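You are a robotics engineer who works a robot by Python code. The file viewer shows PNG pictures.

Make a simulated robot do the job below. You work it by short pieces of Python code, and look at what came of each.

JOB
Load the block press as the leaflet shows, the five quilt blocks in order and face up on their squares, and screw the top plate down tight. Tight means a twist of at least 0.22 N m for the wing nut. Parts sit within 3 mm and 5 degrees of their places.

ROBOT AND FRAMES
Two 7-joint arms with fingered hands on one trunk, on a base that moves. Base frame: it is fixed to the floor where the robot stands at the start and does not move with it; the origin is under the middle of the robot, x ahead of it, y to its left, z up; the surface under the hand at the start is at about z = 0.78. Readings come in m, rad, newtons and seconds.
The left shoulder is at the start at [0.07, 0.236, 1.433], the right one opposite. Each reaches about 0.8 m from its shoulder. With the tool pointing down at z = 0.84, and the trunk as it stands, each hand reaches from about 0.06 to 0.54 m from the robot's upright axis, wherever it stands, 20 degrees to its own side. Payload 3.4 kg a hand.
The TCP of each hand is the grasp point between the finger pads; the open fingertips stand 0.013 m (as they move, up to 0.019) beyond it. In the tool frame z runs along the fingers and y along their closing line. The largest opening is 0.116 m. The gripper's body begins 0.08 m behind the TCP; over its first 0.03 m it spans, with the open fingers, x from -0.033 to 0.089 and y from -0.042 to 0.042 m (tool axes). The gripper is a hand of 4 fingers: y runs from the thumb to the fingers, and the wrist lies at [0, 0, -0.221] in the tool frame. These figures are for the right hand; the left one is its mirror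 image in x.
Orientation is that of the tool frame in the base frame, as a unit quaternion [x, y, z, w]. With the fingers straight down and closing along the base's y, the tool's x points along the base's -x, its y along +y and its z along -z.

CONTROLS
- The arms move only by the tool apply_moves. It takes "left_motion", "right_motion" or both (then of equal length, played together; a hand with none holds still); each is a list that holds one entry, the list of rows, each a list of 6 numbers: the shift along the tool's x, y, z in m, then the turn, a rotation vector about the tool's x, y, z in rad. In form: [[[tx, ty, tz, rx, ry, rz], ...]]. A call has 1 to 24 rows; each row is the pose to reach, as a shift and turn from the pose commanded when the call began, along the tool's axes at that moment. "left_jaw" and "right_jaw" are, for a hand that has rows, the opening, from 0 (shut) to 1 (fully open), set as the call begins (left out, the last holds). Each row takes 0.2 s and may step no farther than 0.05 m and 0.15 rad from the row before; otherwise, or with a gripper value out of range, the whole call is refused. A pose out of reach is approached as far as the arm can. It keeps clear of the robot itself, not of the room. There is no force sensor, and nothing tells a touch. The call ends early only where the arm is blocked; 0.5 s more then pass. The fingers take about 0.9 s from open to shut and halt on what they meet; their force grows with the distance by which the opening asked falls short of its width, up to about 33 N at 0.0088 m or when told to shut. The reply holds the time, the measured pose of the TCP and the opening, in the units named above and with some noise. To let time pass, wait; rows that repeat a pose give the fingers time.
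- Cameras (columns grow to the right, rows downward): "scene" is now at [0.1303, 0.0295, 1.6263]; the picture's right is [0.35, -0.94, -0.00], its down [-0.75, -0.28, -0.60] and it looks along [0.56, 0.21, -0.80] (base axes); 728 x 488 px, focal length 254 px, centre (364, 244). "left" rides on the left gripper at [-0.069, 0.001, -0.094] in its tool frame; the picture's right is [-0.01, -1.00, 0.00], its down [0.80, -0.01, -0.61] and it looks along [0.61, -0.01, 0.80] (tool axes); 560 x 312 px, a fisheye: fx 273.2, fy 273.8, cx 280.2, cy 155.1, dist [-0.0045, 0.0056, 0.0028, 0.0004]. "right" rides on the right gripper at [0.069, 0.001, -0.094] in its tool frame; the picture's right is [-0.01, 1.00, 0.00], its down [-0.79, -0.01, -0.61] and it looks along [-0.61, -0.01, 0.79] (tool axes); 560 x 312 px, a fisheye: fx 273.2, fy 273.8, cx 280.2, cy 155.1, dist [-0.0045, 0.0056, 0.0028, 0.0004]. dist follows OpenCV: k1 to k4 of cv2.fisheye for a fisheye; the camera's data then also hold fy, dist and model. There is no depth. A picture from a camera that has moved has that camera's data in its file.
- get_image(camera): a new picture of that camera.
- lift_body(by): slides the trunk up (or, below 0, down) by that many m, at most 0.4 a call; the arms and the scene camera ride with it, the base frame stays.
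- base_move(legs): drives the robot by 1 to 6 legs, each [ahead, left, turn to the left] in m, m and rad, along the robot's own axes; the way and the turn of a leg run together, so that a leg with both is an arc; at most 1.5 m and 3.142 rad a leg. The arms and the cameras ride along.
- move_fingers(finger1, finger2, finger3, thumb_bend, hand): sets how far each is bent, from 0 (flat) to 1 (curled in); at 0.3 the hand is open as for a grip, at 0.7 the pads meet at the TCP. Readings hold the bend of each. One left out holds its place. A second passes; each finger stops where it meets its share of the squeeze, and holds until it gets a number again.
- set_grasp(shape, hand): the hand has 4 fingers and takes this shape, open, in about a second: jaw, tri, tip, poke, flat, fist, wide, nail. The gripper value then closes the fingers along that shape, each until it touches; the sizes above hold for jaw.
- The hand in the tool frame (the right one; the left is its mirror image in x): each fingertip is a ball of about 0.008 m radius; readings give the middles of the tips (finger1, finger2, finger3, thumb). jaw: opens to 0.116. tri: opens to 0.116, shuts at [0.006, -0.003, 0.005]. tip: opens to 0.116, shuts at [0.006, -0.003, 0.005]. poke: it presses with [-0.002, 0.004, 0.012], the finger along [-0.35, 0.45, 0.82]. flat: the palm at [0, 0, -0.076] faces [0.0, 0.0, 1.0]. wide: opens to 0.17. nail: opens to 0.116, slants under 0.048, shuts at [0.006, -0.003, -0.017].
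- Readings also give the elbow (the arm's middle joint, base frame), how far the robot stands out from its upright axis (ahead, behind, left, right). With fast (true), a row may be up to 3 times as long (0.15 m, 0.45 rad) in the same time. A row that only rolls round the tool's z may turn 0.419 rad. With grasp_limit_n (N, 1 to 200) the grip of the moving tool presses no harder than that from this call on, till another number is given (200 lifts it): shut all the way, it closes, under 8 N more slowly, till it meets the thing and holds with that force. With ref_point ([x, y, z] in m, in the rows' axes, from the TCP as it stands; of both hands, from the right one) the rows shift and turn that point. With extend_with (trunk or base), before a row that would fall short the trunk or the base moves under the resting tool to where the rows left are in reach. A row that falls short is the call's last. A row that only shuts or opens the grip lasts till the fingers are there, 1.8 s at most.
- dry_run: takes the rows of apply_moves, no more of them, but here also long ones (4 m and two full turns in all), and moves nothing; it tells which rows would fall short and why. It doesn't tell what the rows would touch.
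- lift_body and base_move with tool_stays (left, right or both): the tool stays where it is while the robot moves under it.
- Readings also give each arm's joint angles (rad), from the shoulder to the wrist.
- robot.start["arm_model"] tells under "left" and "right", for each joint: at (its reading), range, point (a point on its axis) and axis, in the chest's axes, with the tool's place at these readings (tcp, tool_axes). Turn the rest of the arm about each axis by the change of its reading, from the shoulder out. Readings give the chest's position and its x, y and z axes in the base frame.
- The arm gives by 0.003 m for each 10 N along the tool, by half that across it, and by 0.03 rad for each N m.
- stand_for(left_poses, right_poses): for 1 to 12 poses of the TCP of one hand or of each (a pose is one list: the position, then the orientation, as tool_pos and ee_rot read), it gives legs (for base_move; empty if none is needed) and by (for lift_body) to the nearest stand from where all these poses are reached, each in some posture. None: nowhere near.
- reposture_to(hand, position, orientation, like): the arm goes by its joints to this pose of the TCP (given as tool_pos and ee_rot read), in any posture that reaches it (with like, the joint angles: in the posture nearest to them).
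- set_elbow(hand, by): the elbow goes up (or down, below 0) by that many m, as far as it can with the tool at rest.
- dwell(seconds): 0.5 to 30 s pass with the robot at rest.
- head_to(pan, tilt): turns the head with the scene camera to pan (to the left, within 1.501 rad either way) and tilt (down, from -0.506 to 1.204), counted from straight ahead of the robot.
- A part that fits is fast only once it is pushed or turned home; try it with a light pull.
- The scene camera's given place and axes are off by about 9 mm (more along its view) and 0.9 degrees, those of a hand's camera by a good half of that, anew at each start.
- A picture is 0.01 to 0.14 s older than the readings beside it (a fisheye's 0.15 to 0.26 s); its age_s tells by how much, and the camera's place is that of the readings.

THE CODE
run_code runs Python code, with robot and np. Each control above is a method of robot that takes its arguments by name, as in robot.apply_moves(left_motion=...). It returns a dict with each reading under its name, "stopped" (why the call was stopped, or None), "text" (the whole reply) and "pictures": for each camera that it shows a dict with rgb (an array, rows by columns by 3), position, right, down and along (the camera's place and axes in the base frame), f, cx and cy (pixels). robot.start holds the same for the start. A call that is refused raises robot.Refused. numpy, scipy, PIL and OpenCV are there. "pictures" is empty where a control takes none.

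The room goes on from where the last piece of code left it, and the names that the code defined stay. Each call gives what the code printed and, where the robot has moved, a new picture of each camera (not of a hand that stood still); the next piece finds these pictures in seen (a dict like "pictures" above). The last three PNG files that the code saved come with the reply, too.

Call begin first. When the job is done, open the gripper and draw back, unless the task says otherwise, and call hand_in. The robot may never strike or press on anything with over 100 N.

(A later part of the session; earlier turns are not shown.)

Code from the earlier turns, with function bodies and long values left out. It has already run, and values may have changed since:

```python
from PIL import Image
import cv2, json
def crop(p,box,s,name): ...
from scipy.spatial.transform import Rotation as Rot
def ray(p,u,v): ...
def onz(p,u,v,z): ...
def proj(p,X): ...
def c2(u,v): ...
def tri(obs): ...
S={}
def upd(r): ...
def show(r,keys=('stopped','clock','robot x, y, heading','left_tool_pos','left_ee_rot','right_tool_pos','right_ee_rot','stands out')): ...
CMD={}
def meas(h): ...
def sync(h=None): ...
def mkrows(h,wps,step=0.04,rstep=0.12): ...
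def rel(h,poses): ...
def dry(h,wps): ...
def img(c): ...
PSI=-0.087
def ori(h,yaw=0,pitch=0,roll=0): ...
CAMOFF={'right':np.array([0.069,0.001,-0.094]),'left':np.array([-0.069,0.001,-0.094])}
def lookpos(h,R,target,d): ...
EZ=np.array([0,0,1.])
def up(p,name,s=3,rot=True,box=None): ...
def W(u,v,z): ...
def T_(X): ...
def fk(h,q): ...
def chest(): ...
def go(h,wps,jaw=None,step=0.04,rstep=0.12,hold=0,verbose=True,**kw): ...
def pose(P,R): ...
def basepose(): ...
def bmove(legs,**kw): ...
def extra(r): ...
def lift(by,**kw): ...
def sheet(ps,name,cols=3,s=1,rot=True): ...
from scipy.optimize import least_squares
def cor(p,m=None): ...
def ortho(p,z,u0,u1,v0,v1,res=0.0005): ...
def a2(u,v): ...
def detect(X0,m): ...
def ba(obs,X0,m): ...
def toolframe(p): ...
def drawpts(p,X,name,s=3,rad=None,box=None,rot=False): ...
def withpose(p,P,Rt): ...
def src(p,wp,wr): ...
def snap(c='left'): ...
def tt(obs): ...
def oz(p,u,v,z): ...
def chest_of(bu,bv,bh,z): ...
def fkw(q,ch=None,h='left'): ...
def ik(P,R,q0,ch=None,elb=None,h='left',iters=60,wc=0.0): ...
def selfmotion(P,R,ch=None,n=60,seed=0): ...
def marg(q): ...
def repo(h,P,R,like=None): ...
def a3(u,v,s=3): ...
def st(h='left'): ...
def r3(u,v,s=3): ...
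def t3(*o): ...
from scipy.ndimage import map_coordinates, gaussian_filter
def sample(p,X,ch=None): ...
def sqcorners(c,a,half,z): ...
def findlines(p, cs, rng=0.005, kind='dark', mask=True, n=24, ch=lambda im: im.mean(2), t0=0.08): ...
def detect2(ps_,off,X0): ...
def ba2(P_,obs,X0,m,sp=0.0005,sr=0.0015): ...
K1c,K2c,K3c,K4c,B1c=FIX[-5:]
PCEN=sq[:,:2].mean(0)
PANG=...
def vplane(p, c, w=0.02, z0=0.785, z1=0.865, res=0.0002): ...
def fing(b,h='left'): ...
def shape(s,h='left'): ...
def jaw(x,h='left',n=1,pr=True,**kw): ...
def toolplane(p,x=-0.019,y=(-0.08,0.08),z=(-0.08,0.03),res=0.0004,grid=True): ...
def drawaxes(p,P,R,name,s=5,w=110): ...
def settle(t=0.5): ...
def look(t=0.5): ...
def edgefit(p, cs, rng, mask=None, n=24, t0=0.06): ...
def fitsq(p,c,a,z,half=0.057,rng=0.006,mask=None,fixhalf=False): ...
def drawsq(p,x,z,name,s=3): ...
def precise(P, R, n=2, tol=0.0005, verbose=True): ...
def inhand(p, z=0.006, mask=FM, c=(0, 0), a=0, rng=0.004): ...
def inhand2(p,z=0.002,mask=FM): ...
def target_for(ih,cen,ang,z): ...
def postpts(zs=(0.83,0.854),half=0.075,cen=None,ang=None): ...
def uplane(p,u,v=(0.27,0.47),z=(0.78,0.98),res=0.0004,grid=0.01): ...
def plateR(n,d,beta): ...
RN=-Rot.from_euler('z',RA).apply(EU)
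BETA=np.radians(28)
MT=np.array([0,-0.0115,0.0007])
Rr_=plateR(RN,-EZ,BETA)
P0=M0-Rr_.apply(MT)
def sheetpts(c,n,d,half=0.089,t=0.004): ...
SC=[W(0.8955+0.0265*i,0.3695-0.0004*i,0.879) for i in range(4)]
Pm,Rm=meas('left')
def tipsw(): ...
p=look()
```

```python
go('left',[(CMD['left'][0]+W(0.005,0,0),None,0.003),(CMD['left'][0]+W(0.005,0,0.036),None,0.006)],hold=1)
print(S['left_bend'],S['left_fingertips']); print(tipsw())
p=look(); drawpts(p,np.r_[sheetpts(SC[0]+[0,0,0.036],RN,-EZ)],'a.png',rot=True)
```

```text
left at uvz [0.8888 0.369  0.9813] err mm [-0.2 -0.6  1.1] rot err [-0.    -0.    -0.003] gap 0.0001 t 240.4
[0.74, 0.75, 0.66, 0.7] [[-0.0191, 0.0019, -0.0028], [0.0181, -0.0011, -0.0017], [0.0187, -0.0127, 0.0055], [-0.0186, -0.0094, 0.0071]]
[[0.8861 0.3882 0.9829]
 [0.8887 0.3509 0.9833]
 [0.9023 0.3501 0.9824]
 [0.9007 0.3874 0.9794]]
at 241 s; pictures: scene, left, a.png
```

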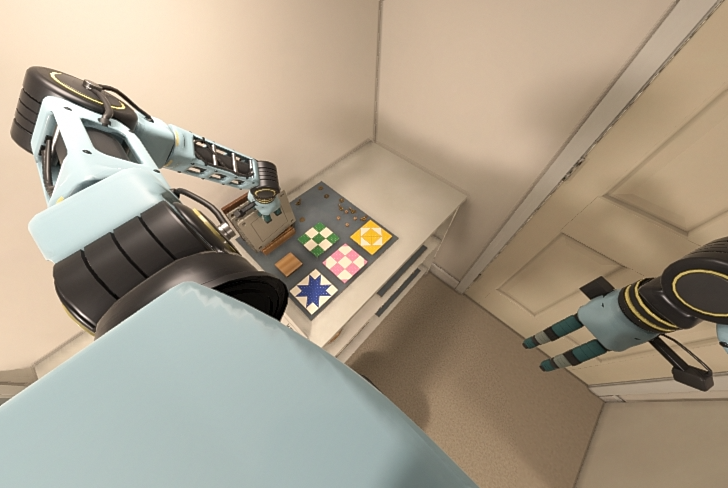

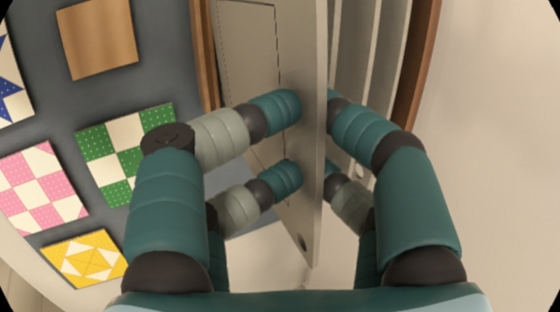

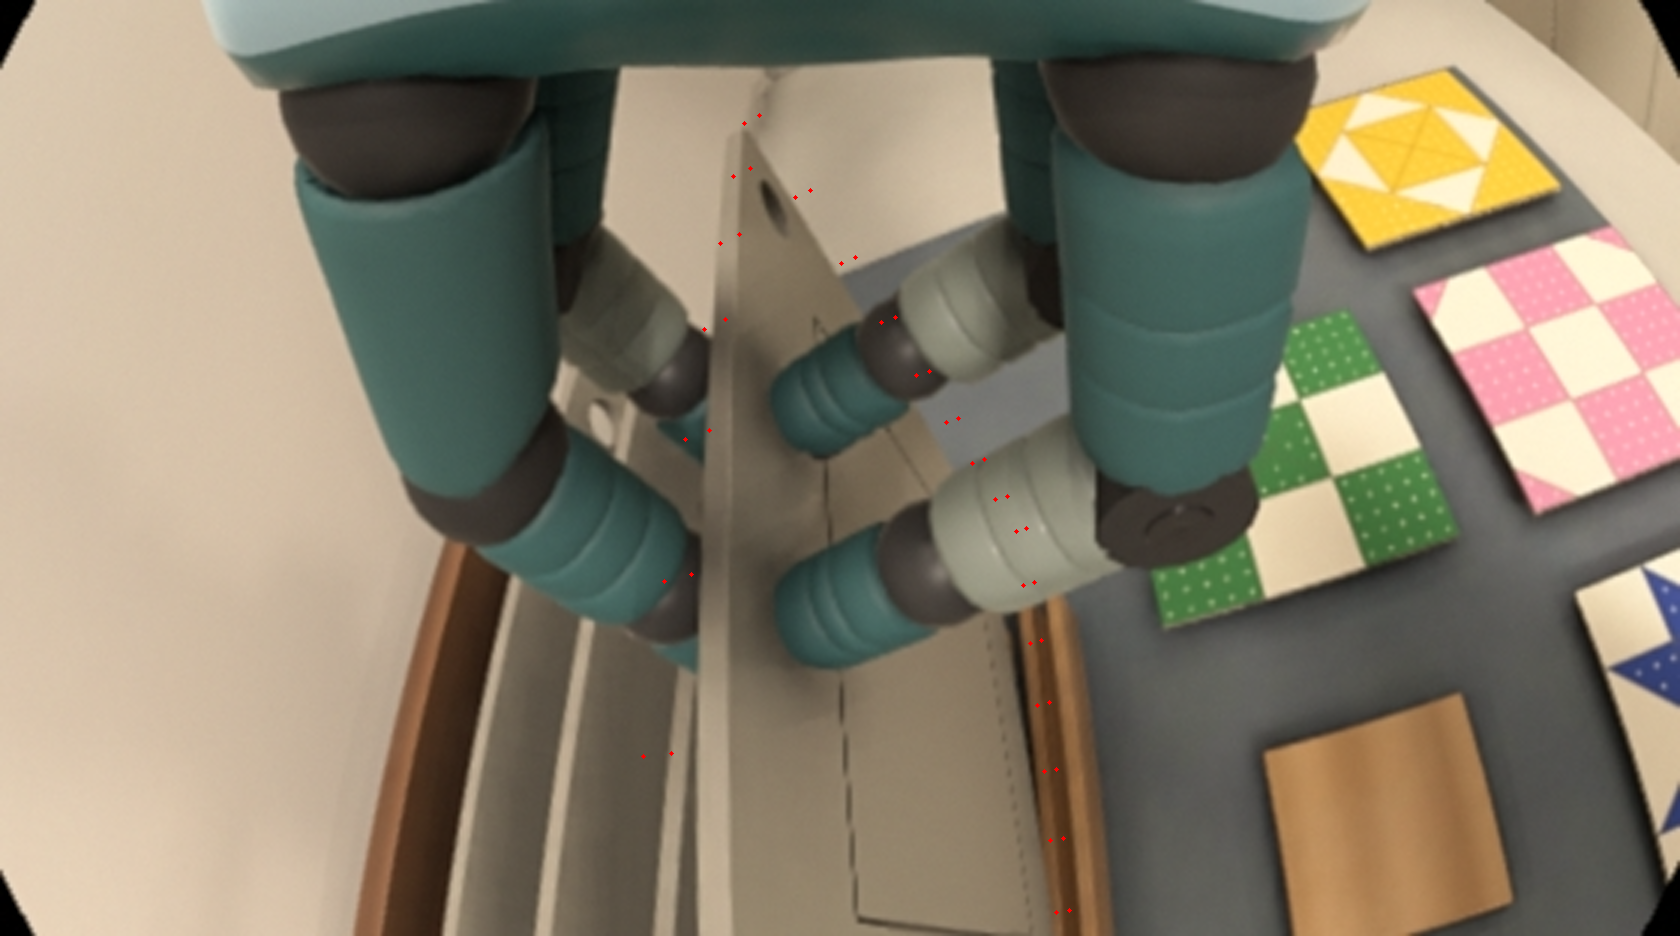

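```python
def toolcam(p): return cor(withpose(p,np.zeros(3),np.eye(3)))
def fingermask(p,grow=2):
    im=cv2.GaussianBlur(p['rgb'],(3,3),0).astype(float); r,g,b=im[...,0],im[...,1],im[...,2]
    m=(g>r*0.985)|((r<95)&(np.abs(r-b)<22)&(r>g))
    m=cv2.morphologyEx(m.astype(np.uint8),cv2.MORPH_OPEN,np.ones((3,3),np.uint8))
    m=cv2.morphologyEx(m,cv2.MORPH_CLOSE,np.ones((7,7),np.uint8))
    return cv2.dilate(m,np.ones((2*grow+1,2*grow+1),np.uint8))
def seg(a,b,n): return np.linspace(a,b,n),np.tile((np.array(b)-np.array(a))/np.linalg.norm(np.array(b)-np.array(a)),(n,1))
def circ(c,r,n,a0=0,a1=2*np.pi):
    t=np.linspace(a0,a1,n,endpoint=False); return np.array(c)+r*np.c_[np.cos(t),np.sin(t),0*t],np.c_[-np.sin(t),np.cos(t),0*t]
def sheetmodel(t=0.004,h=0.089,rh=0.007,square=True):
    # frame: x across, y = -d (toward the pinch), z = n ; origin in the middle of the upper face
    F=[]; s=0.0576
    if square:
        for a,b in[((-s,s,0),(s,s,0)),((s,s,0),(s,-s,0)),((s,-s,0),(-s,-s,0)),((-s,-s,0),(-s,s,0))]: F.append(('dark',)+seg(a,b,40))
    k=h-0.008
    F.append(('edge',)+seg((-k,h,0),(k,h,0),50)); F.append(('edge',)+seg((-k,h,-t),(k,h,-t),50))
    F.append(('edge',)+seg((h,k,0),(h,-k,0),50)); F.append(('edge',)+seg((-k,-h,0),(k,-h,0),40))
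    for i in(1,-1):
        for j in(1,-1): F.append(('edge',)+circ((0.075*i,0.075*j,0),rh,16))
    return F
def fitmodel(p,cam,F,c,R,rngs=(6,4,2.5,2),mask=None,prior=(0.01,0.1),minsc=1.5):
    im=cv2.GaussianBlur(p['rgb'].astype(np.float32),(0,0),0.6); c0=np.array(c); R0=R; x=np.zeros(6)
    for rg in rngs:
        c=c0+x[:3]; R=Rot.from_rotvec(x[3:])*R0; O=[]
        for fi,(kind,X,Tn) in enumerate(F):
            px=proj(cam,c+R.apply(X)); p2=proj(cam,c+R.apply(X+1e-4*Tn)); t=p2-px; t/=np.linalg.norm(t,axis=1)[:,None]; nn=np.c_[-t[:,1],t[:,0]]
            ss=np.arange(-rg-2,rg+2.01,0.1)
            for i in range(len(X)):
                u,v=px[i]
                if not(3<u<557 and 2<v<309): continue
                if mask is not None and mask[int(round(v)),int(round(u))]: continue
                G=px[i]+ss[:,None]*nn[i]
                val=sum(cv2.remap(im,(G[:,0]+o*t[i,0]).astype(np.float32)[None],(G[:,1]+o*t[i,1]).astype(np.float32)[None],cv2.INTER_CUBIC,borderMode=cv2.BORDER_REPLICATE)[0] for o in(-1,0,1))/3
                val=gaussian_filter(val,(3,0))
                if kind=='dark': g=val.mean(1); sc=np.minimum(g[:-40],g[40:])-g[20:-20]
                else: sc=np.linalg.norm(val[25:-15]-val[15:-25],axis=1)/1.7
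                s2=ss[20:-20]; j=np.argmax(sc*np.exp(-0.5*(s2/(rg*1.0))**2))
                while 0<j<len(sc)-1 and (sc[j+1]>sc[j] or sc[j-1]>sc[j]): j+= 1 if sc[j+1]>sc[j-1] else -1
                if j in(0,len(sc)-1) or sc[j]<minsc: continue
                O.append((X[i],nn[i],px[i]+s2[j]*nn[i],fi))
        X=np.array([o[0] for o in O]); N=np.array([o[1] for o in O]); Y=np.array([o[2] for o in O])
        def f(x): return np.r_[((proj(cam,c0+x[:3]+(Rot.from_rotvec(x[3:])*R0).apply(X))-Y)*N).sum(1)/0.3,x[:3]/prior[0],x[3:]/prior[1]]
        s=least_squares(f,x,loss='cauchy',f_scale=1.5,x_scale=1e-3); x=s.x
    res=s.fun[:-6]*0.3; ids=np.array([o[3] for o in O])
    info=dict(n=len(O),med=round(float(np.median(np.abs(res))),2),per={int(k):(int((ids==k).sum()),round(float(np.median(res[ids==k])),2)) for k in np.unique(ids)},sd=np.sqrt(np.diag(np.linalg.inv(s.jac.T@s.jac))),Y=Y)
    return c0+x[:3],Rot.from_rotvec(x[3:])*R0,info
def drawmodel(p,cam,F,c,R,name,s=3,Y=None,box=None):
    im=cv2.resize(p['rgb'],None,fx=s,fy=s,interpolation=cv2.INTER_CUBIC).copy()
    for kind,X,_ in F:
        for u,v in proj(cam,c+R.apply(X)): cv2.circle(im,(int((u+.5)*s),int((v+.5)*s)),1,(255,0,0),-1)
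    if Y is not None:
        for u,v in Y: cv2.circle(im,(int((u+.5)*s),int((v+.5)*s)),1,(0,0,255),-1)
    if box: im=im[int(box[1]*s):int(box[3]*s),int(box[0]*s):int(box[2]*s)]
    Image.fromarray(im[::-1,::-1]).save(name)
SM=sheetmodel()
def nominal_inhand(beta,M=MT,depth=0.017,t=0.004):
    n=np.array([0,np.cos(beta),-np.sin(beta)]); d=np.array([0,np.sin(beta),np.cos(beta)]); x=np.cross(n,d)
    return M+d*(0.089-depth)+n*t/2,Rot.from_matrix(np.stack([x,np.cross(n,x),n],1))
c,R=nominal_inhand(BETA,np.array([0,-0.0055,0.002]),0.02); print(R.as_matrix())
cam=toolcam(p)
man=[((0.075,-0.075,0),(772,207)),((0.0576,-0.0576,0),(815,318)),((-0.0576,-0.0576,0),(858,917)),((-0.0576,0.0576,0),(1031,937))]
print(proj(cam,c+R.apply([m_[0] for m_ in man])),[r3(*m_[1]) for m_ in man])
```

```text
[[ 1.      0.      0.    ]
 [ 0.     -0.4695  0.8829]
 [ 0.     -0.8829 -0.4695]]
[[218.4855 130.1976]
 [221.8785 123.1344]
 [209.9245  -5.5356]
 [284.3288   6.0098]] [(302.1666666666667, 242.5), (287.8333333333333, 205.5), (273.5, 5.833333333333333), (215.83333333333334, -0.8333333333333333)]
at 241 s; pictures: none, as the robot has not moved
```

```python
man=[((0.075,0.075,0),(772,207)),((0.0576,0.0576,0),(815,318)),((-0.0576,0.0576,0),(858,917)),((-0.0576,-0.0576,0),(1031,937))]
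def pnp(cam,man,c,R):
    X=np.array([m_[0] for m_ in man]); Y=np.array([r3(*m_[1]) for m_ in man])
    s=least_squares(lambda x:np.r_[(proj(cam,c+x[:3]+(Rot.from_rotvec(x[3:])*R).apply(X))-Y).ravel(),x[:3]/0.005,x[3:]/0.05],np.zeros(6),x_scale=1e-3)
    print(np.round(s.fun,1)); return c+s.x[:3],Rot.from_rotvec(s.x[3:])*R
c1,R1=pnp(cam,man,c,R)
mk=fingermask(p)
c2_,R2,info=fitmodel(p,cam,SM,c1,R1,mask=mk)
def rep(c,R,info=None,p=None):
    n=R.apply([0,0,1]); print('in hand: pinch-edge mid',c+R.apply([0,0.089,-0.002]),'beta',round(np.degrees(np.arctan2(-n[2],n[1])),1),'x axis',R.apply([1,0,0]))
    if info: print({k:v for k,v in info.items() if k!='Y'})
    if p is not None:
        P,Rt=toolframe(p); print('world centre',T_(P+Rt@c),'n',T_(Rt@n),'x',T_(Rt@R.apply([1,0,0])))
rep(c2_,R2,info,p); drawmodel(p,cam,SM,c2_,R2,'a.png',Y=info['Y']); Image.fromarray(mk*255).rotate(180).save('b.png')
```

```text
[-0.6 -0.4  0.5  0.5  0.2 -0.1 -0.3 -0.   0.4 -0.7  0.8  1.3  0.1 -1.5]
in hand: pinch-edge mid [-0.0014 -0.0131 -0.0162] beta 24.3 x axis [ 0.9974 -0.0725  0.0045]
{'n': 172, 'med': 0.2, 'per': {0: (21, -0.39), 1: (12, -0.13), 2: (9, 0.09), 3: (8, 0.0), 4: (44, 0.1), 5: (29, 0.09), 6: (17, 0.11), 7: (19, 0.29), 8: (13, 0.59)}, 'sd': array([0.0002, 0.    , 0.0002, 0.0007, 0.0024, 0.0004])}
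world centre [0.897  0.3687 0.9133] n [-0.9966 -0.0516 -0.0641] x [ 0.0495 -0.9982  0.0328]
at 241 s; pictures: a.png, b.png
```

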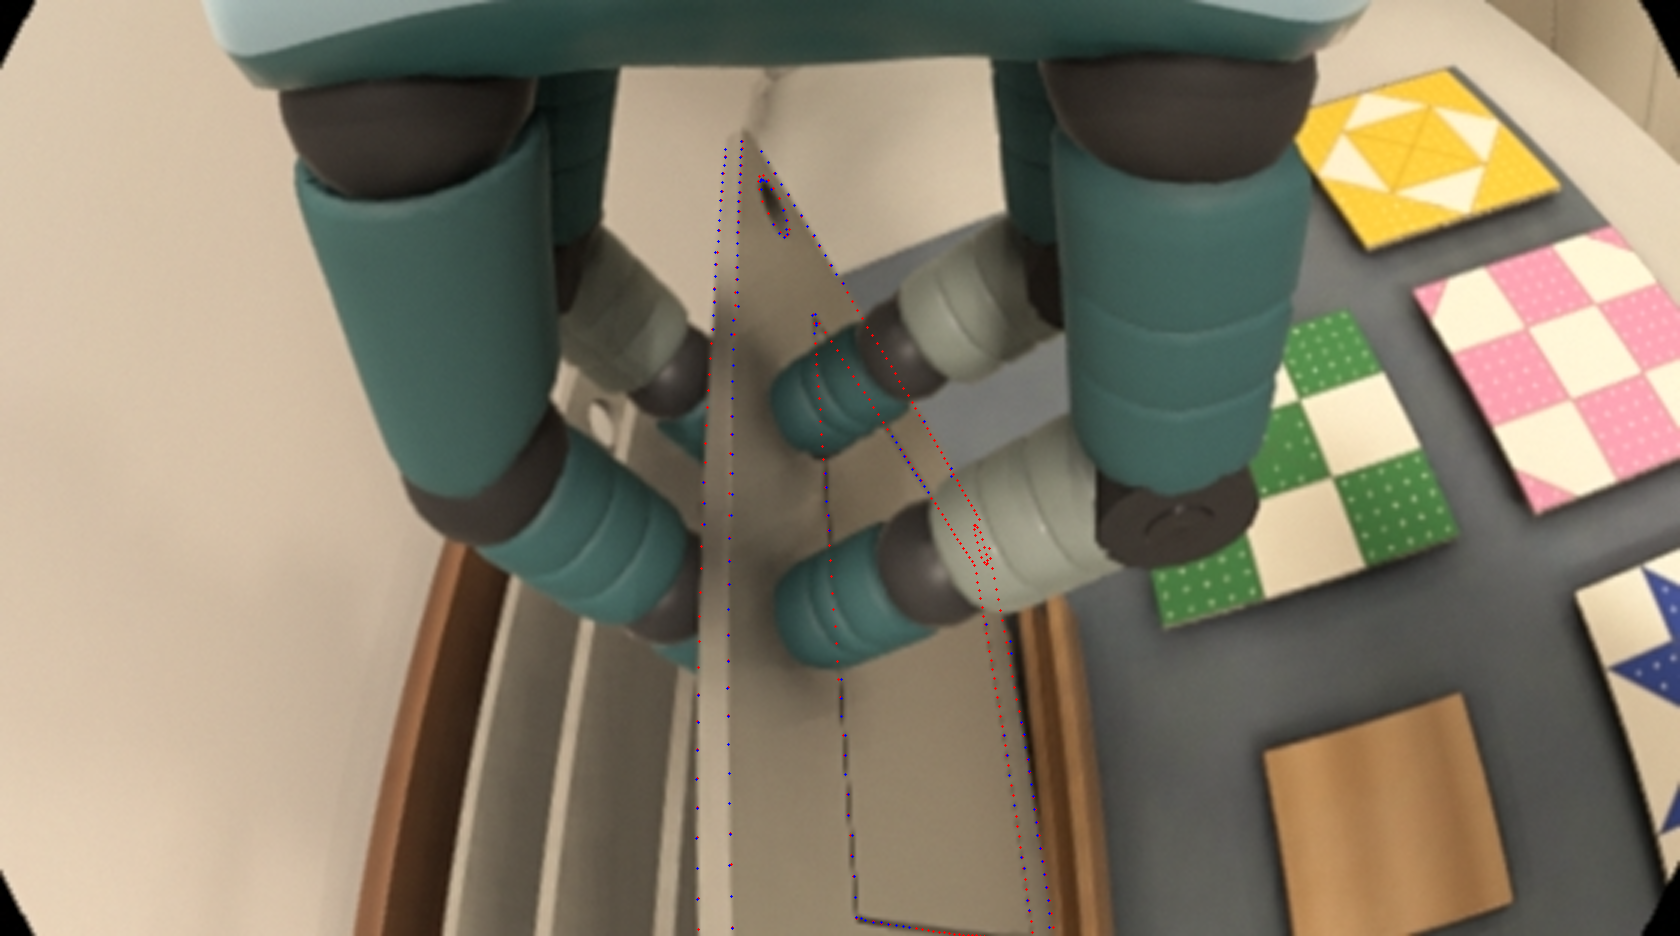

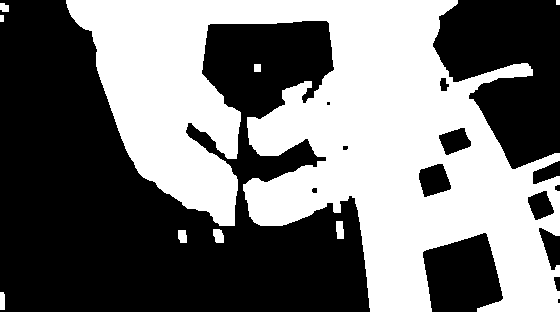

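```python
IH=(c2_,R2)
def sheet_to_tool(IH,cw,Rw):
    R=Rw*IH[1].inv(); return np.array(cw)-R.apply(IH[0]),R
def flatR(ang=None,tiltx=0):
    # level sheet, pinch edge toward +v
    return Rot.from_euler('z',PSI+(PANG if ang is None else ang))*Rot.from_euler('x',tiltx)
def segdist(a,b,c,d,n=25):
    A=np.linspace(a,b,n); B=np.linspace(c,d,n*2); return np.linalg.norm(A[:,None]-B[None],axis=2).min()
LF=(W(0.707,0.53,1.037),W(0.707,0.955,1.037))
def clear(pts): return round(min(segdist(pts[1],pts[3],*LF),segdist(pts[3],pts[5],*LF)),3)
Pf,Rf=sheet_to_tool(IH,W(*PCEN,0.845),flatR()); print(T_(Pf),T_(Pf+Rf.apply([0,0,-0.221])),T_(Pf+Rf.apply(CAMOFF['left'])))
for bv in (0.9,1.0,1.1,1.18):
  for z in (1.2,1.25):
    ch=chest_of(0.255,bv,-1.583,z)
    for eo in (W(0.7,bv+0.05,1.4),):
        q,e,pts=ik(Pf,Rf,[0.3,1.5,-1.2,1.2,0.5,-0.9,-1.5],ch,elb=eo,iters=120)
        print(bv,z,np.round(q,2),round(e,4),T_(pts[3]),clear(pts),round(marg(q),2))
```

```text
[0.9334 0.7118 0.8484] [0.9334 0.9133 0.939 ] [0.8645 0.7992 0.8832]
0.9 1.2 [ 2.01  2.43 -2.33  1.1   2.83 -1.02 -2.05] 0.0 [0.6856 0.9905 1.0994] 0.046 0.03
0.9 1.25 [ 2.23  2.39 -2.49  0.85  2.83 -1.1  -2.15] 0.0 [0.6903 0.9592 1.1174] 0.055 0.03
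1.0 1.2 [ 2.14  2.29 -2.44  1.15  2.83 -0.81 -1.97] 0.0 [0.7093 1.0519 1.093 ] 0.087 0.03
1.0 1.25 [ 0.42  1.36 -2.54  0.41  2.69 -1.89 -2.9 ] 0.9711 [0.7533 0.9143 1.174 ] 0.143 0.03
1.1 1.2 [ 2.47  2.17 -2.54  1.07  2.66 -0.7  -1.81] 0.0685 [0.7247 1.0932 1.0747] 0.119 0.03
1.1 1.25 [-0.86 -0.37 -1.12  0.06  2.41 -1.16 -2.97] 1.6334 [0.3683 1.206  1.081 ] 0.313 0.03
1.18 1.2 [-0.21  1.12 -0.01  0.84  2.83 -0.64 -1.85] 0.0 [0.7355 1.0996 1.0778] 0.125 0.03
1.18 1.25 [ 0.18  0.99 -0.28  0.45  2.83 -0.81 -2.  ] 0.0 [0.7124 1.0484 1.1003] 0.088 0.03
at 241 s; pictures: none, as the robot has not moved
```

```python
def sweep(P,R,ch,h='left',nphi=24):
    # all postures by elbow swivel
    out=[]; seen_=[]
    for q,pts in selfmotion(P,R,ch,n=50):
        out.append((q,pts))
    return out
for bv,z in ((0.95,1.22),(1.08,1.22)):
    ch=chest_of(0.255,bv,-1.583,z); print('stand',bv,z)
    sol=selfmotion(Pf,Rf,ch,n=90); sol.sort(key=lambda a:(np.sign(a[0][5]),np.sign(a[0][4]),T_(a[1][3])[1]))
    for q,pts in sol:
        if clear(pts)>0.07: print(np.round(q,2),T_(pts[3]),clear(pts),round(marg(q),2))
```

```text
stand 0.95 1.22
[ 2.94  1.58  1.62  1.06 -1.69 -1.33 -2.7 ] [0.7626 0.8779 1.1892] 0.132 0.03
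[ 2.53  1.58  2.04  1.06 -1.7  -1.32 -2.7 ] [0.7626 0.879  1.1893] 0.132 0.3
[-0.97  1.55 -0.73  1.06 -1.71 -1.32 -2.7 ] [0.7626 0.8805 1.1895] 0.132 0.18
[ 2.05  1.59  2.54  1.06 -1.72 -1.31 -2.7 ] [0.7626 0.8813 1.1896] 0.132 0.03
[ 2.05  2.27 -2.54  1.06 -0.07  0.91  0.98] [0.7101 1.0089 1.1236] 0.077 0.03
[-1.08  0.85  0.62  1.06 -0.11  0.92  1.  ] [0.7081 1.0099 1.1205] 0.075 0.07
[ 0.79  1.55 -2.54  1.06  1.47  1.34  0.44] [0.7625 0.8743 1.1885] 0.132 0.03
[ 0.79  1.55 -2.54  1.06  1.47  1.34  0.44] [0.7625 0.8743 1.1885] 0.132 0.03
[ 0.39  1.56 -2.13  1.06  1.46  1.33  0.44] [0.7626 0.8763 1.1888] 0.132 0.44
[ 0.16  1.56 -1.89  1.06  1.45  1.33  0.44] [0.7626 0.877  1.1889] 0.132 0.68
[-0.2   1.56 -1.52  1.06  1.45  1.33  0.44] [0.7626 0.878  1.1891] 0.132 0.68
[-0.32  1.56 -1.4   1.06  1.44  1.33  0.44] [0.7626 0.8783 1.1891] 0.132 0.68
[-0.71  1.56 -1.    1.06  1.44  1.32  0.44] [0.7626 0.8794 1.1893] 0.132 0.44
[2.15 1.59 2.43 1.06 1.43 1.32 0.44] [0.7626 0.8807 1.1895] 0.132 0.14
[2.05 1.59 2.54 1.06 1.42 1.31 0.44] [0.7626 0.8814 1.1896] 0.132 0.03
[2.05 1.59 2.54 1.06 1.42 1.31 0.44] [0.7626 0.8814 1.1896] 0.132 0.03
[2.05 1.59 2.54 1.06 1.42 1.31 0.44] [0.7626 0.8814 1.1896] 0.132 0.03
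[2.05 1.59 2.54 1.06 1.42 1.31 0.44] [0.7626 0.8814 1.1896] 0.132 0.03
[-1.12  0.9   0.57  1.06  0.01  0.91  0.94] [0.7142 1.0062 1.1296] 0.081 0.03
[-1.12  0.89  0.57  1.06  0.01  0.91  0.94] [0.7142 1.0062 1.1295] 0.081 0.03
stand 1.08 1.22
[ 1.15  1.48 -2.54  1.   -1.83 -1.01 -2.6 ] [0.7599 0.9752 1.1822] 0.127 0.03
[ 2.94  1.64  2.13  1.   -2.03 -0.92 -2.56] [0.7607 0.9967 1.1763] 0.127 0.03
[ 2.59  1.66  2.54  1.   -2.11 -0.89 -2.54] [0.7603 1.0044 1.1732] 0.126 0.03
[-0.79  1.42 -0.25  1.   -2.26 -0.84 -2.49] [0.7587 1.0183 1.1661] 0.125 0.36
[-0.8   1.4  -0.22  1.   -2.29 -0.83 -2.48] [0.7583 1.0204 1.1648] 0.125 0.35
[-0.24  0.6   0.98  1.    1.7  -1.07 -1.59] [0.6643 1.038  1.0106] 0.072 0.92
[-0.26  0.61  0.96  1.    1.74 -1.05 -1.6 ] [0.6663 1.041  1.0127] 0.073 0.9
[ 2.84  2.5  -2.24  1.    1.82 -1.01 -1.6 ] [0.6714 1.048  1.0184] 0.076 0.06
[ 2.8   2.47 -2.29  1.    1.91 -0.97 -1.62] [0.6766 1.054  1.0245] 0.079 0.09
[-0.38  0.69  0.81  1.    1.98 -0.94 -1.63] [0.6809 1.0584 1.03  ] 0.082 0.77
[-0.39  0.7   0.8   1.    2.02 -0.93 -1.64] [0.6827 1.0601 1.0324] 0.083 0.76
[-0.55  0.83  0.61  1.    2.39 -0.81 -1.76] [0.7036 1.0726 1.0611] 0.095 0.47
[-0.68  0.98  0.43  1.    2.83 -0.73 -1.95] [0.7241 1.0729 1.0935] 0.106 0.03
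[-0.68  0.98  0.43  1.    2.83 -0.73 -1.95] [0.7241 1.0729 1.0935] 0.106 0.03
[-0.57  0.85  0.58  1.    2.46 -0.79 -1.79] [0.707  1.0735 1.0662] 0.097 0.41
[ 2.8   2.48 -2.28  1.   -1.25  0.98  1.53] [0.6757 1.053  1.0235] 0.079 0.09
[-0.37  0.68  0.83  1.   -1.19  0.95  1.51] [0.6792 1.0567 1.0279] 0.081 0.79
[-0.43  0.73  0.75  1.   -1.04  0.9   1.48] [0.6875 1.0639 1.0385] 0.086 0.72
[-0.73  1.05  0.35  1.   -0.11  0.71  1.09] [0.732  1.0691 1.1071] 0.11 0.42
[ 2.59  2.3  -2.54  1.   -0.73  0.8   1.38] [0.7045 1.0729 1.0624] 0.096 0.03
[ 2.59  2.3  -2.54  1.   -0.73  0.8   1.38] [0.7045 1.0729 1.0625] 0.096 0.03
[ 2.59  2.3  -2.54  1.   -0.73  0.8   1.38] [0.7046 1.0729 1.0625] 0.096 0.03
[ 1.06  1.49 -2.43  1.    1.28  1.    0.55] [0.7601 0.9778 1.1816] 0.127 0.14
[ 0.66  1.51 -1.97  1.    1.22  0.97  0.56] [0.7606 0.9854 1.1798] 0.127 0.6
[ 0.6   1.51 -1.9   1.    1.21  0.96  0.56] [0.7606 0.9862 1.1796] 0.127 0.66
[ 0.29  1.51 -1.56  1.    1.17  0.95  0.57] [0.7607 0.9901 1.1784] 0.127 0.97
[ 0.03  1.51 -1.27  1.    1.14  0.94  0.57] [0.7607 0.9934 1.1773] 0.127 0.97
[-0.34  1.5  -0.86  1.    1.08  0.91  0.59] [0.7606 0.9992 1.1753] 0.126 0.81
[2.59 1.66 2.54 1.   1.03 0.89 0.6 ] [0.7603 1.0044 1.1731] 0.126 0.03
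[-0.66  1.46 -0.46  1.    0.98  0.88  0.62] [0.7599 1.0089 1.171 ] 0.126 0.49
[-0.85  1.34 -0.05  1.    0.69  0.79  0.72] [0.7555 1.0328 1.1561] 0.123 0.3
[-0.85  1.3   0.01  1.    0.6   0.77  0.76] [0.7536 1.0386 1.1513] 0.122 0.3
at 241 s; pictures: none, as the robot has not moved
```

```python
print('folding table feet',oz(B1c,*a3(1660,570),0),oz(B1c,*a3(1598,665),0),'cabinet corner',oz(B1c,*a3(1518,108),0))
def sheetfit(IH,p=None,draw=None,F=None,**kw):
    p=p or look(); cam=toolcam(p); F=F or SM
    c,R,info=fitmodel(p,cam,F,IH[0],IH[1],mask=fingermask(p),**kw); rep(c,R,info,p)
    if draw: drawmodel(p,cam,F,c,R,draw,Y=info['Y'])
    return c,R
go('left',[(CMD['left'][0]+W(-0.02,0,0.02),None),(CMD['left'][0]+W(-0.025,0,0.065),None)],step=0.012,hold=1); st()
IH=sheetfit(IH); print(S['left_bend'],S['left_fingertips'])
bmove([[-0.21,0,0]]); IH=sheetfit(IH)
bmove([[-0.21,0,0]]); IH=sheetfit(IH,draw='a.png'); print(S['left_bend'],S['left_fingertips']); st()
```

```text
folding table feet [-1.8626  1.566   0.    ] [-1.8425  2.0189  0.    ] cabinet corner [-0.6358  0.208   0.    ]
left at uvz [0.8655 0.3697 1.0467] err mm [1.4 0.1 1.5] rot err [-0.002  0.001 -0.003] gap 0.0001 t 242.8
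q [0.091, 1.897, -0.93, 1.913, 1.012, -0.867, -0.977] elbow [0.7553 0.5761 1.4781] chest z 1.4081
in hand: pinch-edge mid [-0.0014 -0.0133 -0.0161] beta 24.4 x axis [ 0.9971 -0.0767  0.0034]
{'n': 189, 'med': 0.2, 'per': {0: (20, -0.3), 1: (12, -0.09), 2: (28, -0.13), 3: (9, -0.01), 4: (42, 0.0), 5: (29, 0.1), 6: (17, 0.1), 7: (20, -0.18), 8: (12, 0.45)}, 'sd': array([0.0001, 0.    , 0.0002, 0.0006, 0.0022, 0.0004])}
world centre [0.8726 0.3689 0.9787] n [-0.9966 -0.0555 -0.0611] x [ 0.0534 -0.998   0.0352]
[0.74, 0.76, 0.66, 0.7] [[-0.0191, 0.0019, -0.0028], [0.0181, -0.0011, -0.0017], [0.0187, -0.0127, 0.0055], [-0.0186, -0.0094, 0.0071]]
base u,v,h [ 0.2581  0.8716 -1.577 ] t 245.8
in hand: pinch-edge mid [-0.0015 -0.0134 -0.0159] beta 24.5 x axis [ 0.997  -0.0777 -0.0003]
{'n': 199, 'med': 0.2, 'per': {0: (20, -0.34), 1: (12, -0.28), 2: (31, -0.01), 3: (10, -0.01), 4: (43, 0.0), 5: (25, 0.19), 6: (23, 0.12), 7: (25, -0.01), 8: (10, 0.26)}, 'sd': array([0.0001, 0.    , 0.0002, 0.0005, 0.0019, 0.0004])}
world centre [0.8743 0.5784 0.9777] n [-0.9967 -0.0523 -0.0615] x [ 0.0499 -0.998   0.0389]
NOTE stopped in leg 1: the robot was blocked (the scanner: something stands in the base's way); the commanded pose is now the measured one ["stopped in leg 1: the robot was blocked (the scanner: something stands in the base's way); the commanded pose is now the measured one"]
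base u,v,h [ 0.2583  1.052  -1.583 ] t 252.3
in hand: pinch-edge mid [-0.0016 -0.0135 -0.0157] beta 24.5 x axis [ 0.9967 -0.0805 -0.0032]
{'n': 197, 'med': 0.19, 'per': {0: (20, -0.44), 1: (12, -0.25), 2: (32, 0.01), 3: (11, -0.02), 4: (43, -0.01), 5: (28, 0.2), 6: (20, 0.19), 7: (24, 0.1), 8: (7, 0.38)}, 'sd': array([0.0001, 0.    , 0.0002, 0.0005, 0.0019, 0.0004])}
world centre [0.8771 0.7626 0.9777] n [-0.9967 -0.056  -0.059 ] x [ 0.0536 -0.9977  0.042 ]
[0.74, 0.76, 0.66, 0.7] [[-0.0191, 0.0019, -0.0028], [0.0181, -0.0011, -0.0017], [0.0187, -0.0127, 0.0055], [-0.0186, -0.0094, 0.0071]]
q [0.089, 1.897, -0.93, 1.913, 1.012, -0.869, -0.976] elbow [0.7625 0.9662 1.4725] chest z 1.4078
at 253 s; pictures: scene, right, left, a.png
```

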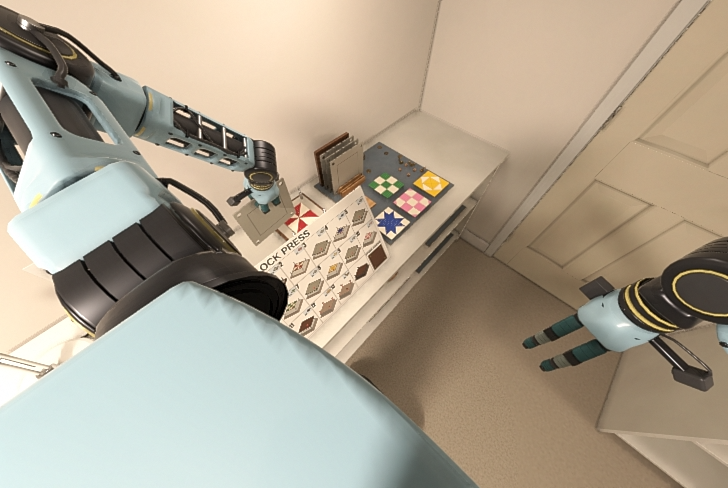

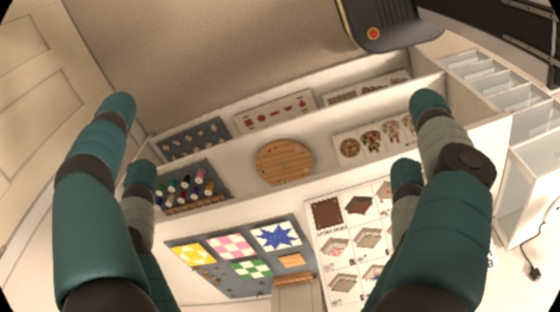

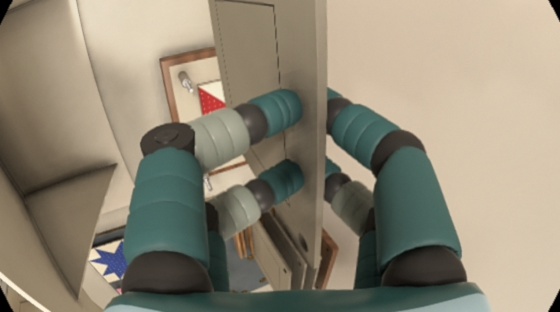

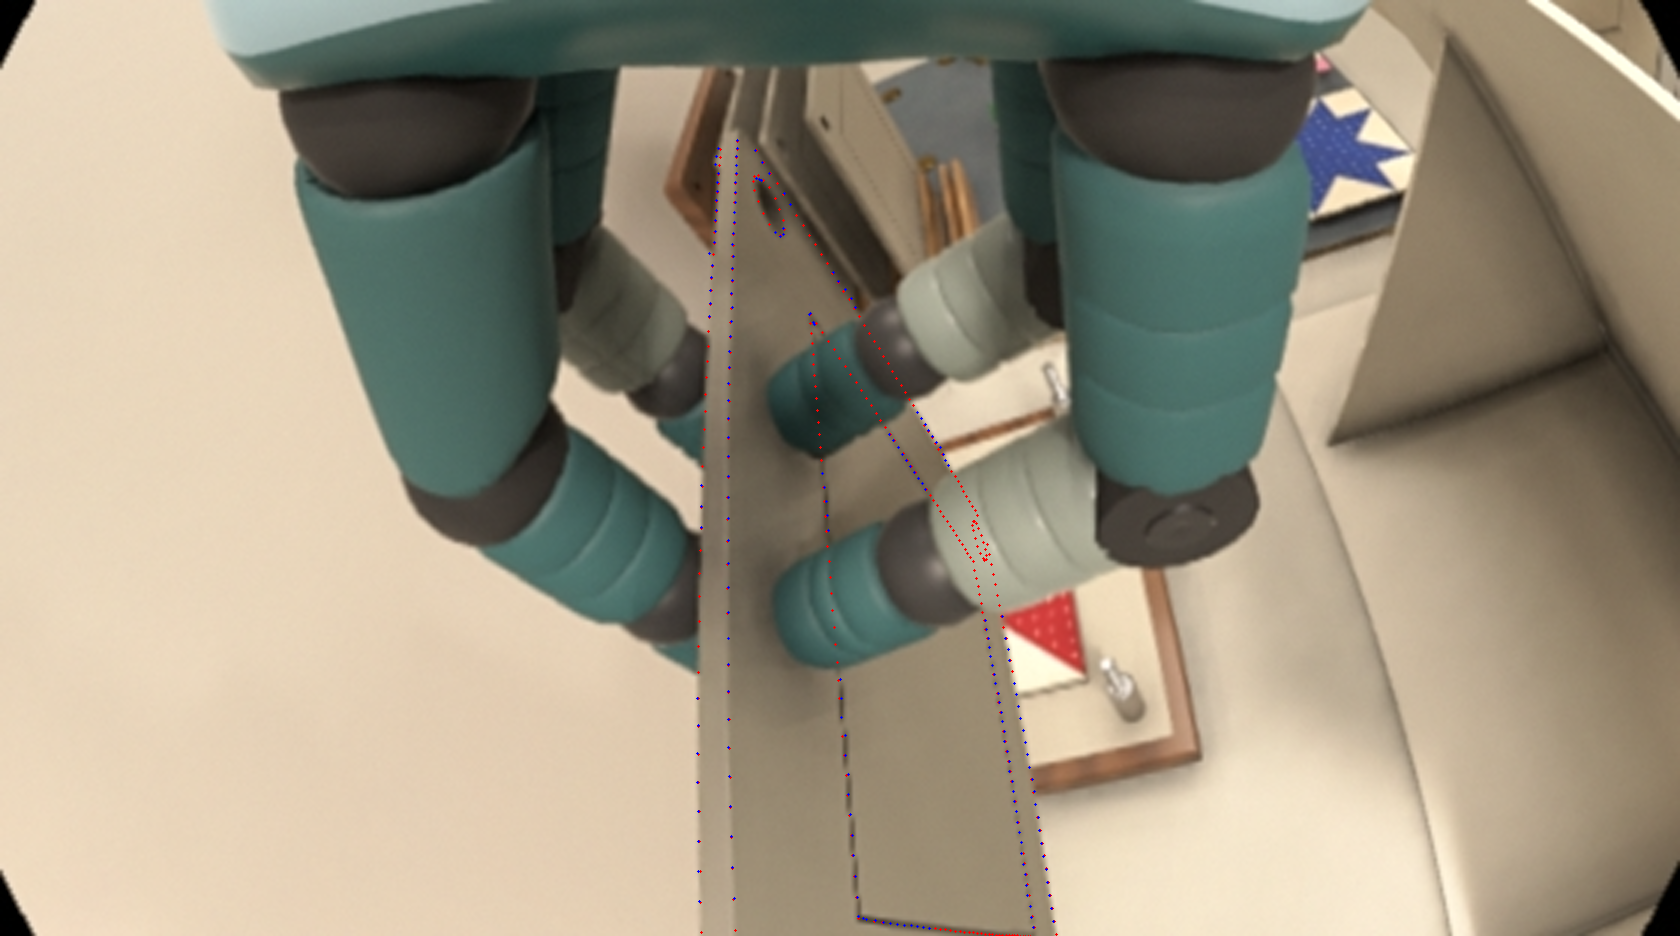

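```python
def corners(IH,P,R,h=0.089):
    return T_(P+R.apply(IH[0]+IH[1].apply([[h,h,0],[h,-h,0],[-h,-h,0],[-h,h,0]])))
def jointpath(qs,n=12):
    out=[]
    for a,b in zip(qs[:-1],qs[1:]):
        for t in np.linspace(0,1,n+1)[1:]:
            P,R,pts,_=fkw(np.array(a)+t*(np.array(b)-np.array(a))); out.append((P,Rot.from_matrix(R),pts))
    return out
zc=S['chest position'][2]
Pg,Rg=sheet_to_tool(IH,W(0.925,0.665,zc-0.34),flatR())
qg,e,pts=ik(Pg,Rg,[0.2,1.55,-1.5,1.1,1.2,1.0,0.55]); print(qg,e,T_(pts[3]))
path=jointpath([S['left_joint angles'],qg],12)
for P,R,pts in path:
    cs=corners(IH,P,R); n=T_((R*IH[1]).apply([0,0,1])); print(T_(P),'u',np.round([cs[:,0].min(),cs[:,0].max()],3),'v',np.round([cs[:,1].min(),cs[:,1].max()],3),'zmin',round(cs[:,2].min(),3),'n',np.round(n,2),'wrist',np.round(T_(pts[5]),2),clear(pts))
```

```text
[ 0.1397  1.7232 -1.5501  1.2729  1.2941  1.0455  0.4469] 1.8655470587698651e-10 [0.7703 0.9796 1.4207]
[0.8698 0.7609 1.0298] u [0.857 0.889] v [0.649 0.852] zmin 0.859 n [-0.99 -0.17  0.04] wrist [0.78 0.78 1.23] 0.208
[0.8716 0.7546 1.0157] u [0.839 0.903] v [0.627 0.844] zmin 0.841 n [-0.95 -0.27  0.15] wrist [0.8  0.79 1.22] 0.205
[0.8745 0.7482 1.0054] u [0.824 0.918] v [0.608 0.833] zmin 0.831 n [-0.9  -0.35  0.26] wrist [0.81 0.8  1.21] 0.204
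[0.8785 0.7422 0.999 ] u [0.814 0.932] v [0.592 0.82 ] zmin 0.83 n [-0.83 -0.4   0.39] wrist [0.83 0.81 1.2 ] 0.204
[0.8836 0.7366 0.9963] u [0.808 0.947] v [0.58  0.807] zmin 0.838 n [-0.74 -0.43  0.51] wrist [0.84 0.83 1.19] 0.206
[0.8897 0.7319 0.9974] u [0.806 0.961] v [0.571 0.793] zmin 0.854 n [-0.65 -0.44  0.63] wrist [0.86 0.84 1.19] 0.21
[0.8965 0.7283 1.002 ] u [0.807 0.974] v [0.565 0.78 ] zmin 0.877 n [-0.54 -0.41  0.73] wrist [0.87 0.86 1.18] 0.215
[0.9035 0.726  1.0101] u [0.811 0.986] v [0.563 0.769] zmin 0.906 n [-0.44 -0.36  0.83] wrist [0.88 0.87 1.17] 0.222
[0.9104 0.7253 1.0214] u [0.817 0.996] v [0.563 0.76 ] zmin 0.941 n [-0.33 -0.29  0.9 ] wrist [0.89 0.89 1.17] 0.229
[0.9168 0.7264 1.0356] u [0.824 1.005] v [0.565 0.754] zmin 0.98 n [-0.22 -0.2   0.96] wrist [0.91 0.9  1.17] 0.237
[0.922  0.7293 1.0525] u [0.83  1.011] v [0.57  0.752] zmin 1.023 n [-0.11 -0.1   0.99] wrist [0.92 0.92 1.16] 0.245
[0.9258 0.7341 1.0717] u [0.836 1.014] v [0.576 0.754] zmin 1.068 n [-0. -0.  1.] wrist [0.93 0.94 1.16] 0.254
at 253 s; pictures: none, as the robot has not moved
```

```python
def swingpath(qg,n=16,bump=0.075):
    path=jointpath([S['left_joint angles'],qg],n); P0_,R0_,_,_=fkw(S['left_joint angles']); off=CMD['left'][0]-P0_
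    return [(P+off*(1-(i+1)/n)+[0,0,bump*np.sin(np.pi*((i+1)/n)**0.75)],R) for i,(P,R,pts) in enumerate(path)]
wp=swingpath(qg)
print([round(corners(IH,P,R)[:,2].min(),3) for P,R in wp])
r=robot.dry_run(left_motion=[rel('left',wp)]); print(r['text'])
r=go('left',wp[:8],step=0.02,rstep=0.07,hold=1); st(); IH=sheetfit(IH); print(S['left_bend'],S['left_fingertips'])
```

```text
[np.float64(0.893), np.float64(0.894), np.float64(0.895), np.float64(0.897), np.float64(0.901), np.float64(0.907), np.float64(0.915), np.float64(0.925), np.float64(0.936), np.float64(0.95), np.float64(0.966), np.float64(0.983), np.float64(1.002), np.float64(1.023), np.float64(1.045), np.float64(1.068)]
every row is in reach
left fingertips at the last pose, as now bent (base frame): [[0.967, 0.654, 1.073], [1.005, 0.651, 1.073], [1.006, 0.648, 1.059], [0.967, 0.651, 1.059]]
left at uvz [0.8906 0.7302 1.0678] err mm [ 0.4 -0.2 -0.7] rot err [ 0.    -0.007 -0.001] gap 0.0001 t 257.6
q [0.639, 2.0, -1.518, 1.765, 1.991, -0.171, -1.208] elbow [0.7569 1.027  1.48  ] chest z 1.4078
in hand: pinch-edge mid [-0.0017 -0.0139 -0.0159] beta 24.3 x axis [ 0.996  -0.0899 -0.0004]
{'n': 205, 'med': 0.2, 'per': {0: (20, -0.44), 1: (12, -0.32), 2: (32, -0.1), 3: (12, 0.0), 4: (42, 0.6), 5: (28, -0.1), 6: (26, 0.17), 7: (17, -0.2), 8: (16, 0.37)}, 'sd': array([0.0001, 0.    , 0.0002, 0.0005, 0.0017, 0.0005])}
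world centre [0.8846 0.6814 1.0206] n [-0.6446 -0.4431  0.623 ] x [ 0.7558 -0.4917  0.4324]
[0.75, 0.76, 0.66, 0.7] [[-0.019, 0.0013, -0.0017], [0.0194, -0.002, -0.003], [0.0192, -0.0137, 0.0066], [-0.0186, -0.0094, 0.0071]]
at 258 s; pictures: scene, left
```

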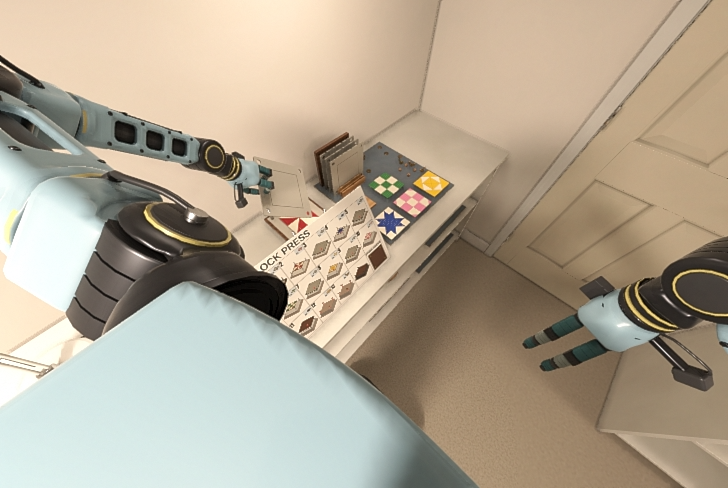

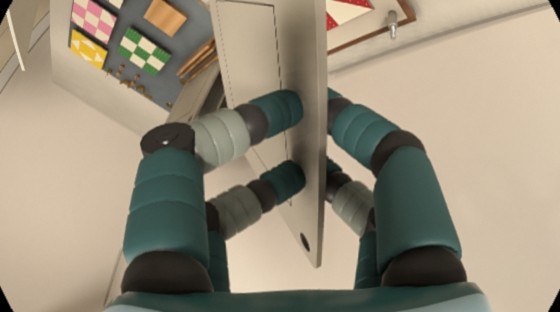

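```python
def checkpath(qg,IH,n=8):
    ok=True
    for P,R,pts in jointpath([S['left_joint angles'],qg],n):
        cs=corners(IH,P,R); n_=T_((R*IH[1]).apply([0,0,1])); print(T_(P),'u',np.round([cs[:,0].min(),cs[:,0].max()],3),'v',np.round([cs[:,1].min(),cs[:,1].max()],3),'zmin',round(cs[:,2].min(),3),'n',np.round(n_,2),clear(pts))
        ok&= cs[:,0].max()<1.05 and cs[:,0].min()>0.76 and cs[:,2].min()>0.88 and cs[:,1].min()>0.5 and clear(pts)>0.1
    return ok
Pg,Rg=sheet_to_tool(IH,W(0.925,0.665,zc-0.34),flatR())
qg,e,pts=ik(Pg,Rg,qg)
if checkpath(qg,IH):
    repo('left',Pg,Rg,qg)
    IH=sheetfit(IH,draw='a.png'); print(S['left_bend'],S['left_fingertips'])
```

```text
[0.9182 0.7274 1.0677] u [0.849 0.991] v [0.569 0.777] zmin 0.93 n [-0.6  -0.46  0.65] 0.259
[0.9411 0.723  1.0684] u [0.868 1.029] v [0.568 0.762] zmin 0.942 n [-0.56 -0.44  0.7 ] 0.255
[0.9564 0.7191 1.0705] u [0.88  1.053] v [0.567 0.748] zmin 0.961 n [-0.52 -0.39  0.76] 0.252
[0.964  0.7162 1.0728] u [0.885 1.066] v [0.566 0.738] zmin 0.982 n [-0.47 -0.31  0.83] 0.25
[0.964  0.7153 1.0745] u [0.882 1.066] v [0.559 0.74 ] zmin 1.005 n [-0.4  -0.22  0.89] 0.249
[0.9569 0.7172 1.0749] u [0.871 1.057] v [0.556 0.743] zmin 1.028 n [-0.3  -0.13  0.95] 0.25
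[0.9438 0.7231 1.074 ] u [0.855 1.039] v [0.562 0.747] zmin 1.049 n [-0.16 -0.05  0.99] 0.251
[0.9258 0.7338 1.072 ] u [0.836 1.014] v [0.576 0.754] zmin 1.068 n [-0. -0.  1.] 0.253
at 258 s; pictures: none, as the robot has not moved
```

```python
go('left',[(CMD['left'][0]+W(-0.03,0,0),None)],step=0.015,hold=1); st()
Pg,Rg=sheet_to_tool(IH,W(0.885,0.665,zc-0.34),flatR())
qg,e,pts=ik(Pg,Rg,qg)
if checkpath(qg,IH):
    repo('left',Pg,Rg,qg)
    IH=sheetfit(IH,draw='a.png'); print(S['left_bend'],S['left_fingertips'])
```

```text
left at uvz [0.8602 0.7309 1.0677] err mm [-0.   0.5 -0.8] rot err [-0.003 -0.001  0.001] gap 0.0001 t 259.3
q [0.223, 2.065, -1.272, 1.885, 1.868, 0.023, -0.925] elbow [0.7487 0.9922 1.5136] chest z 1.4082
[0.8754 0.7276 1.0675] u [0.797 0.951] v [0.567 0.779] zmin 0.934 n [-0.59 -0.43  0.69] 0.243
[0.8887 0.7234 1.0668] u [0.813 0.966] v [0.563 0.766] zmin 0.947 n [-0.53 -0.4   0.75] 0.237
[0.8981 0.7207 1.067 ] u [0.821 0.981] v [0.562 0.756] zmin 0.964 n [-0.47 -0.35  0.81] 0.232
[0.9034 0.7196 1.0677] u [0.822 0.992] v [0.562 0.748] zmin 0.983 n [-0.4  -0.28  0.87] 0.228
[0.9046 0.7202 1.0687] u [0.821 0.996] v [0.564 0.744] zmin 1.003 n [-0.32 -0.21  0.92] 0.225
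[0.9019 0.7226 1.0698] u [0.815 0.994] v [0.567 0.743] zmin 1.025 n [-0.23 -0.13  0.96] 0.222
[0.8955 0.7271 1.0709] u [0.807 0.987] v [0.569 0.748] zmin 1.046 n [-0.12 -0.06  0.99] 0.221
[0.8858 0.7338 1.072 ] u [0.796 0.974] v [0.576 0.754] zmin 1.068 n [-0. -0.  1.] 0.219
Traceback (most recent call last):
  File "code61", line 6, in <module>
    repo('left',Pg,Rg,qg)
    ~~~~^^^^^^^^^^^^^^^^^
  File "code22", line 4, in repo
    r=upd(robot.reposture_to(hand=h,position=[float(x) for x in P],orientation=[float(x) for x in R.as_quat()],**kw))
          ~~~~~~~~~~~~~~~~~~^^^^^^^^^^^^^^^^^^^^^^^^^^^^^^^^^^^^^^^^^^^^^^^^^^^^^^^^^^^^^^^^^^^^^^^^^^^^^^^^^^^^^^^^
Refused: it found no way there; nothing moved
at 259 s; pictures: scene, left
```

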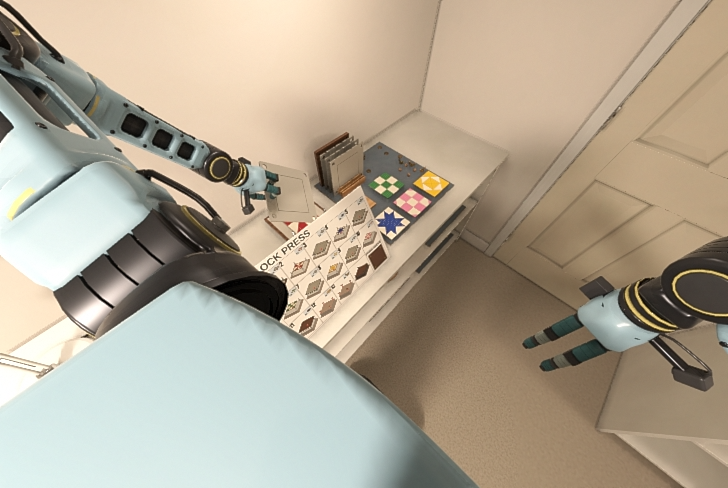

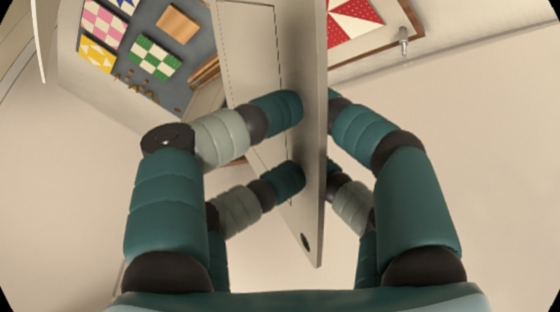

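```python
wp=swingpath(qg,10,0.0)
go('left',wp[:4],step=0.02,rstep=0.06,hold=1); st()
if S['left_joint angles'][5]>0.15:
    go('left',wp[4:],step=0.02,rstep=0.06,hold=1); st()
    IH=sheetfit(IH,draw='a.png'); print(S['left_bend'],S['left_fingertips'])
```

```text
left at uvz [0.9005 0.7183 1.0661] err mm [-0.1 -0.2 -0.6] rot err [-0.    -0.003 -0.004] gap 0.0001 t 261.4
q [0.543, 1.948, -1.616, 1.73, 1.587, 0.309, -0.48] elbow [0.7622 1.0164 1.4708] chest z 1.4091
left at uvz [0.8857 0.7341 1.0719] err mm [-0.1  0.3 -0.1] rot err [0.003 0.001 0.001] gap 0.0001 t 264.4
q [0.459, 1.805, -1.796, 1.496, 1.302, 0.956, 0.281] elbow [0.7666 0.9965 1.4406] chest z 1.4091
in hand: pinch-edge mid [-0.0015 -0.0144 -0.016 ] beta 23.8 x axis [ 0.9949 -0.1006 -0.0019]
{'n': 201, 'med': 0.19, 'per': {0: (19, -0.78), 1: (12, -0.12), 2: (30, -0.0), 3: (16, 0.0), 4: (38, 0.41), 5: (23, -0.39), 6: (28, 0.08), 7: (19, 0.0), 8: (16, 0.45)}, 'sd': array([0.0001, 0.    , 0.0002, 0.0005, 0.0017, 0.0005])}
world centre [0.8854 0.6664 1.0663] n [ 0.0098 -0.0107  0.9999] x [ 1.      0.0021 -0.0098]
[0.75, 0.77, 0.65, 0.7] [[-0.0195, 0.0009, -0.0034], [0.0195, -0.0025, -0.0037], [0.0192, -0.015, 0.0061], [-0.0183, -0.0095, 0.0069]]
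at 265 s; pictures: scene, left, a.png
```

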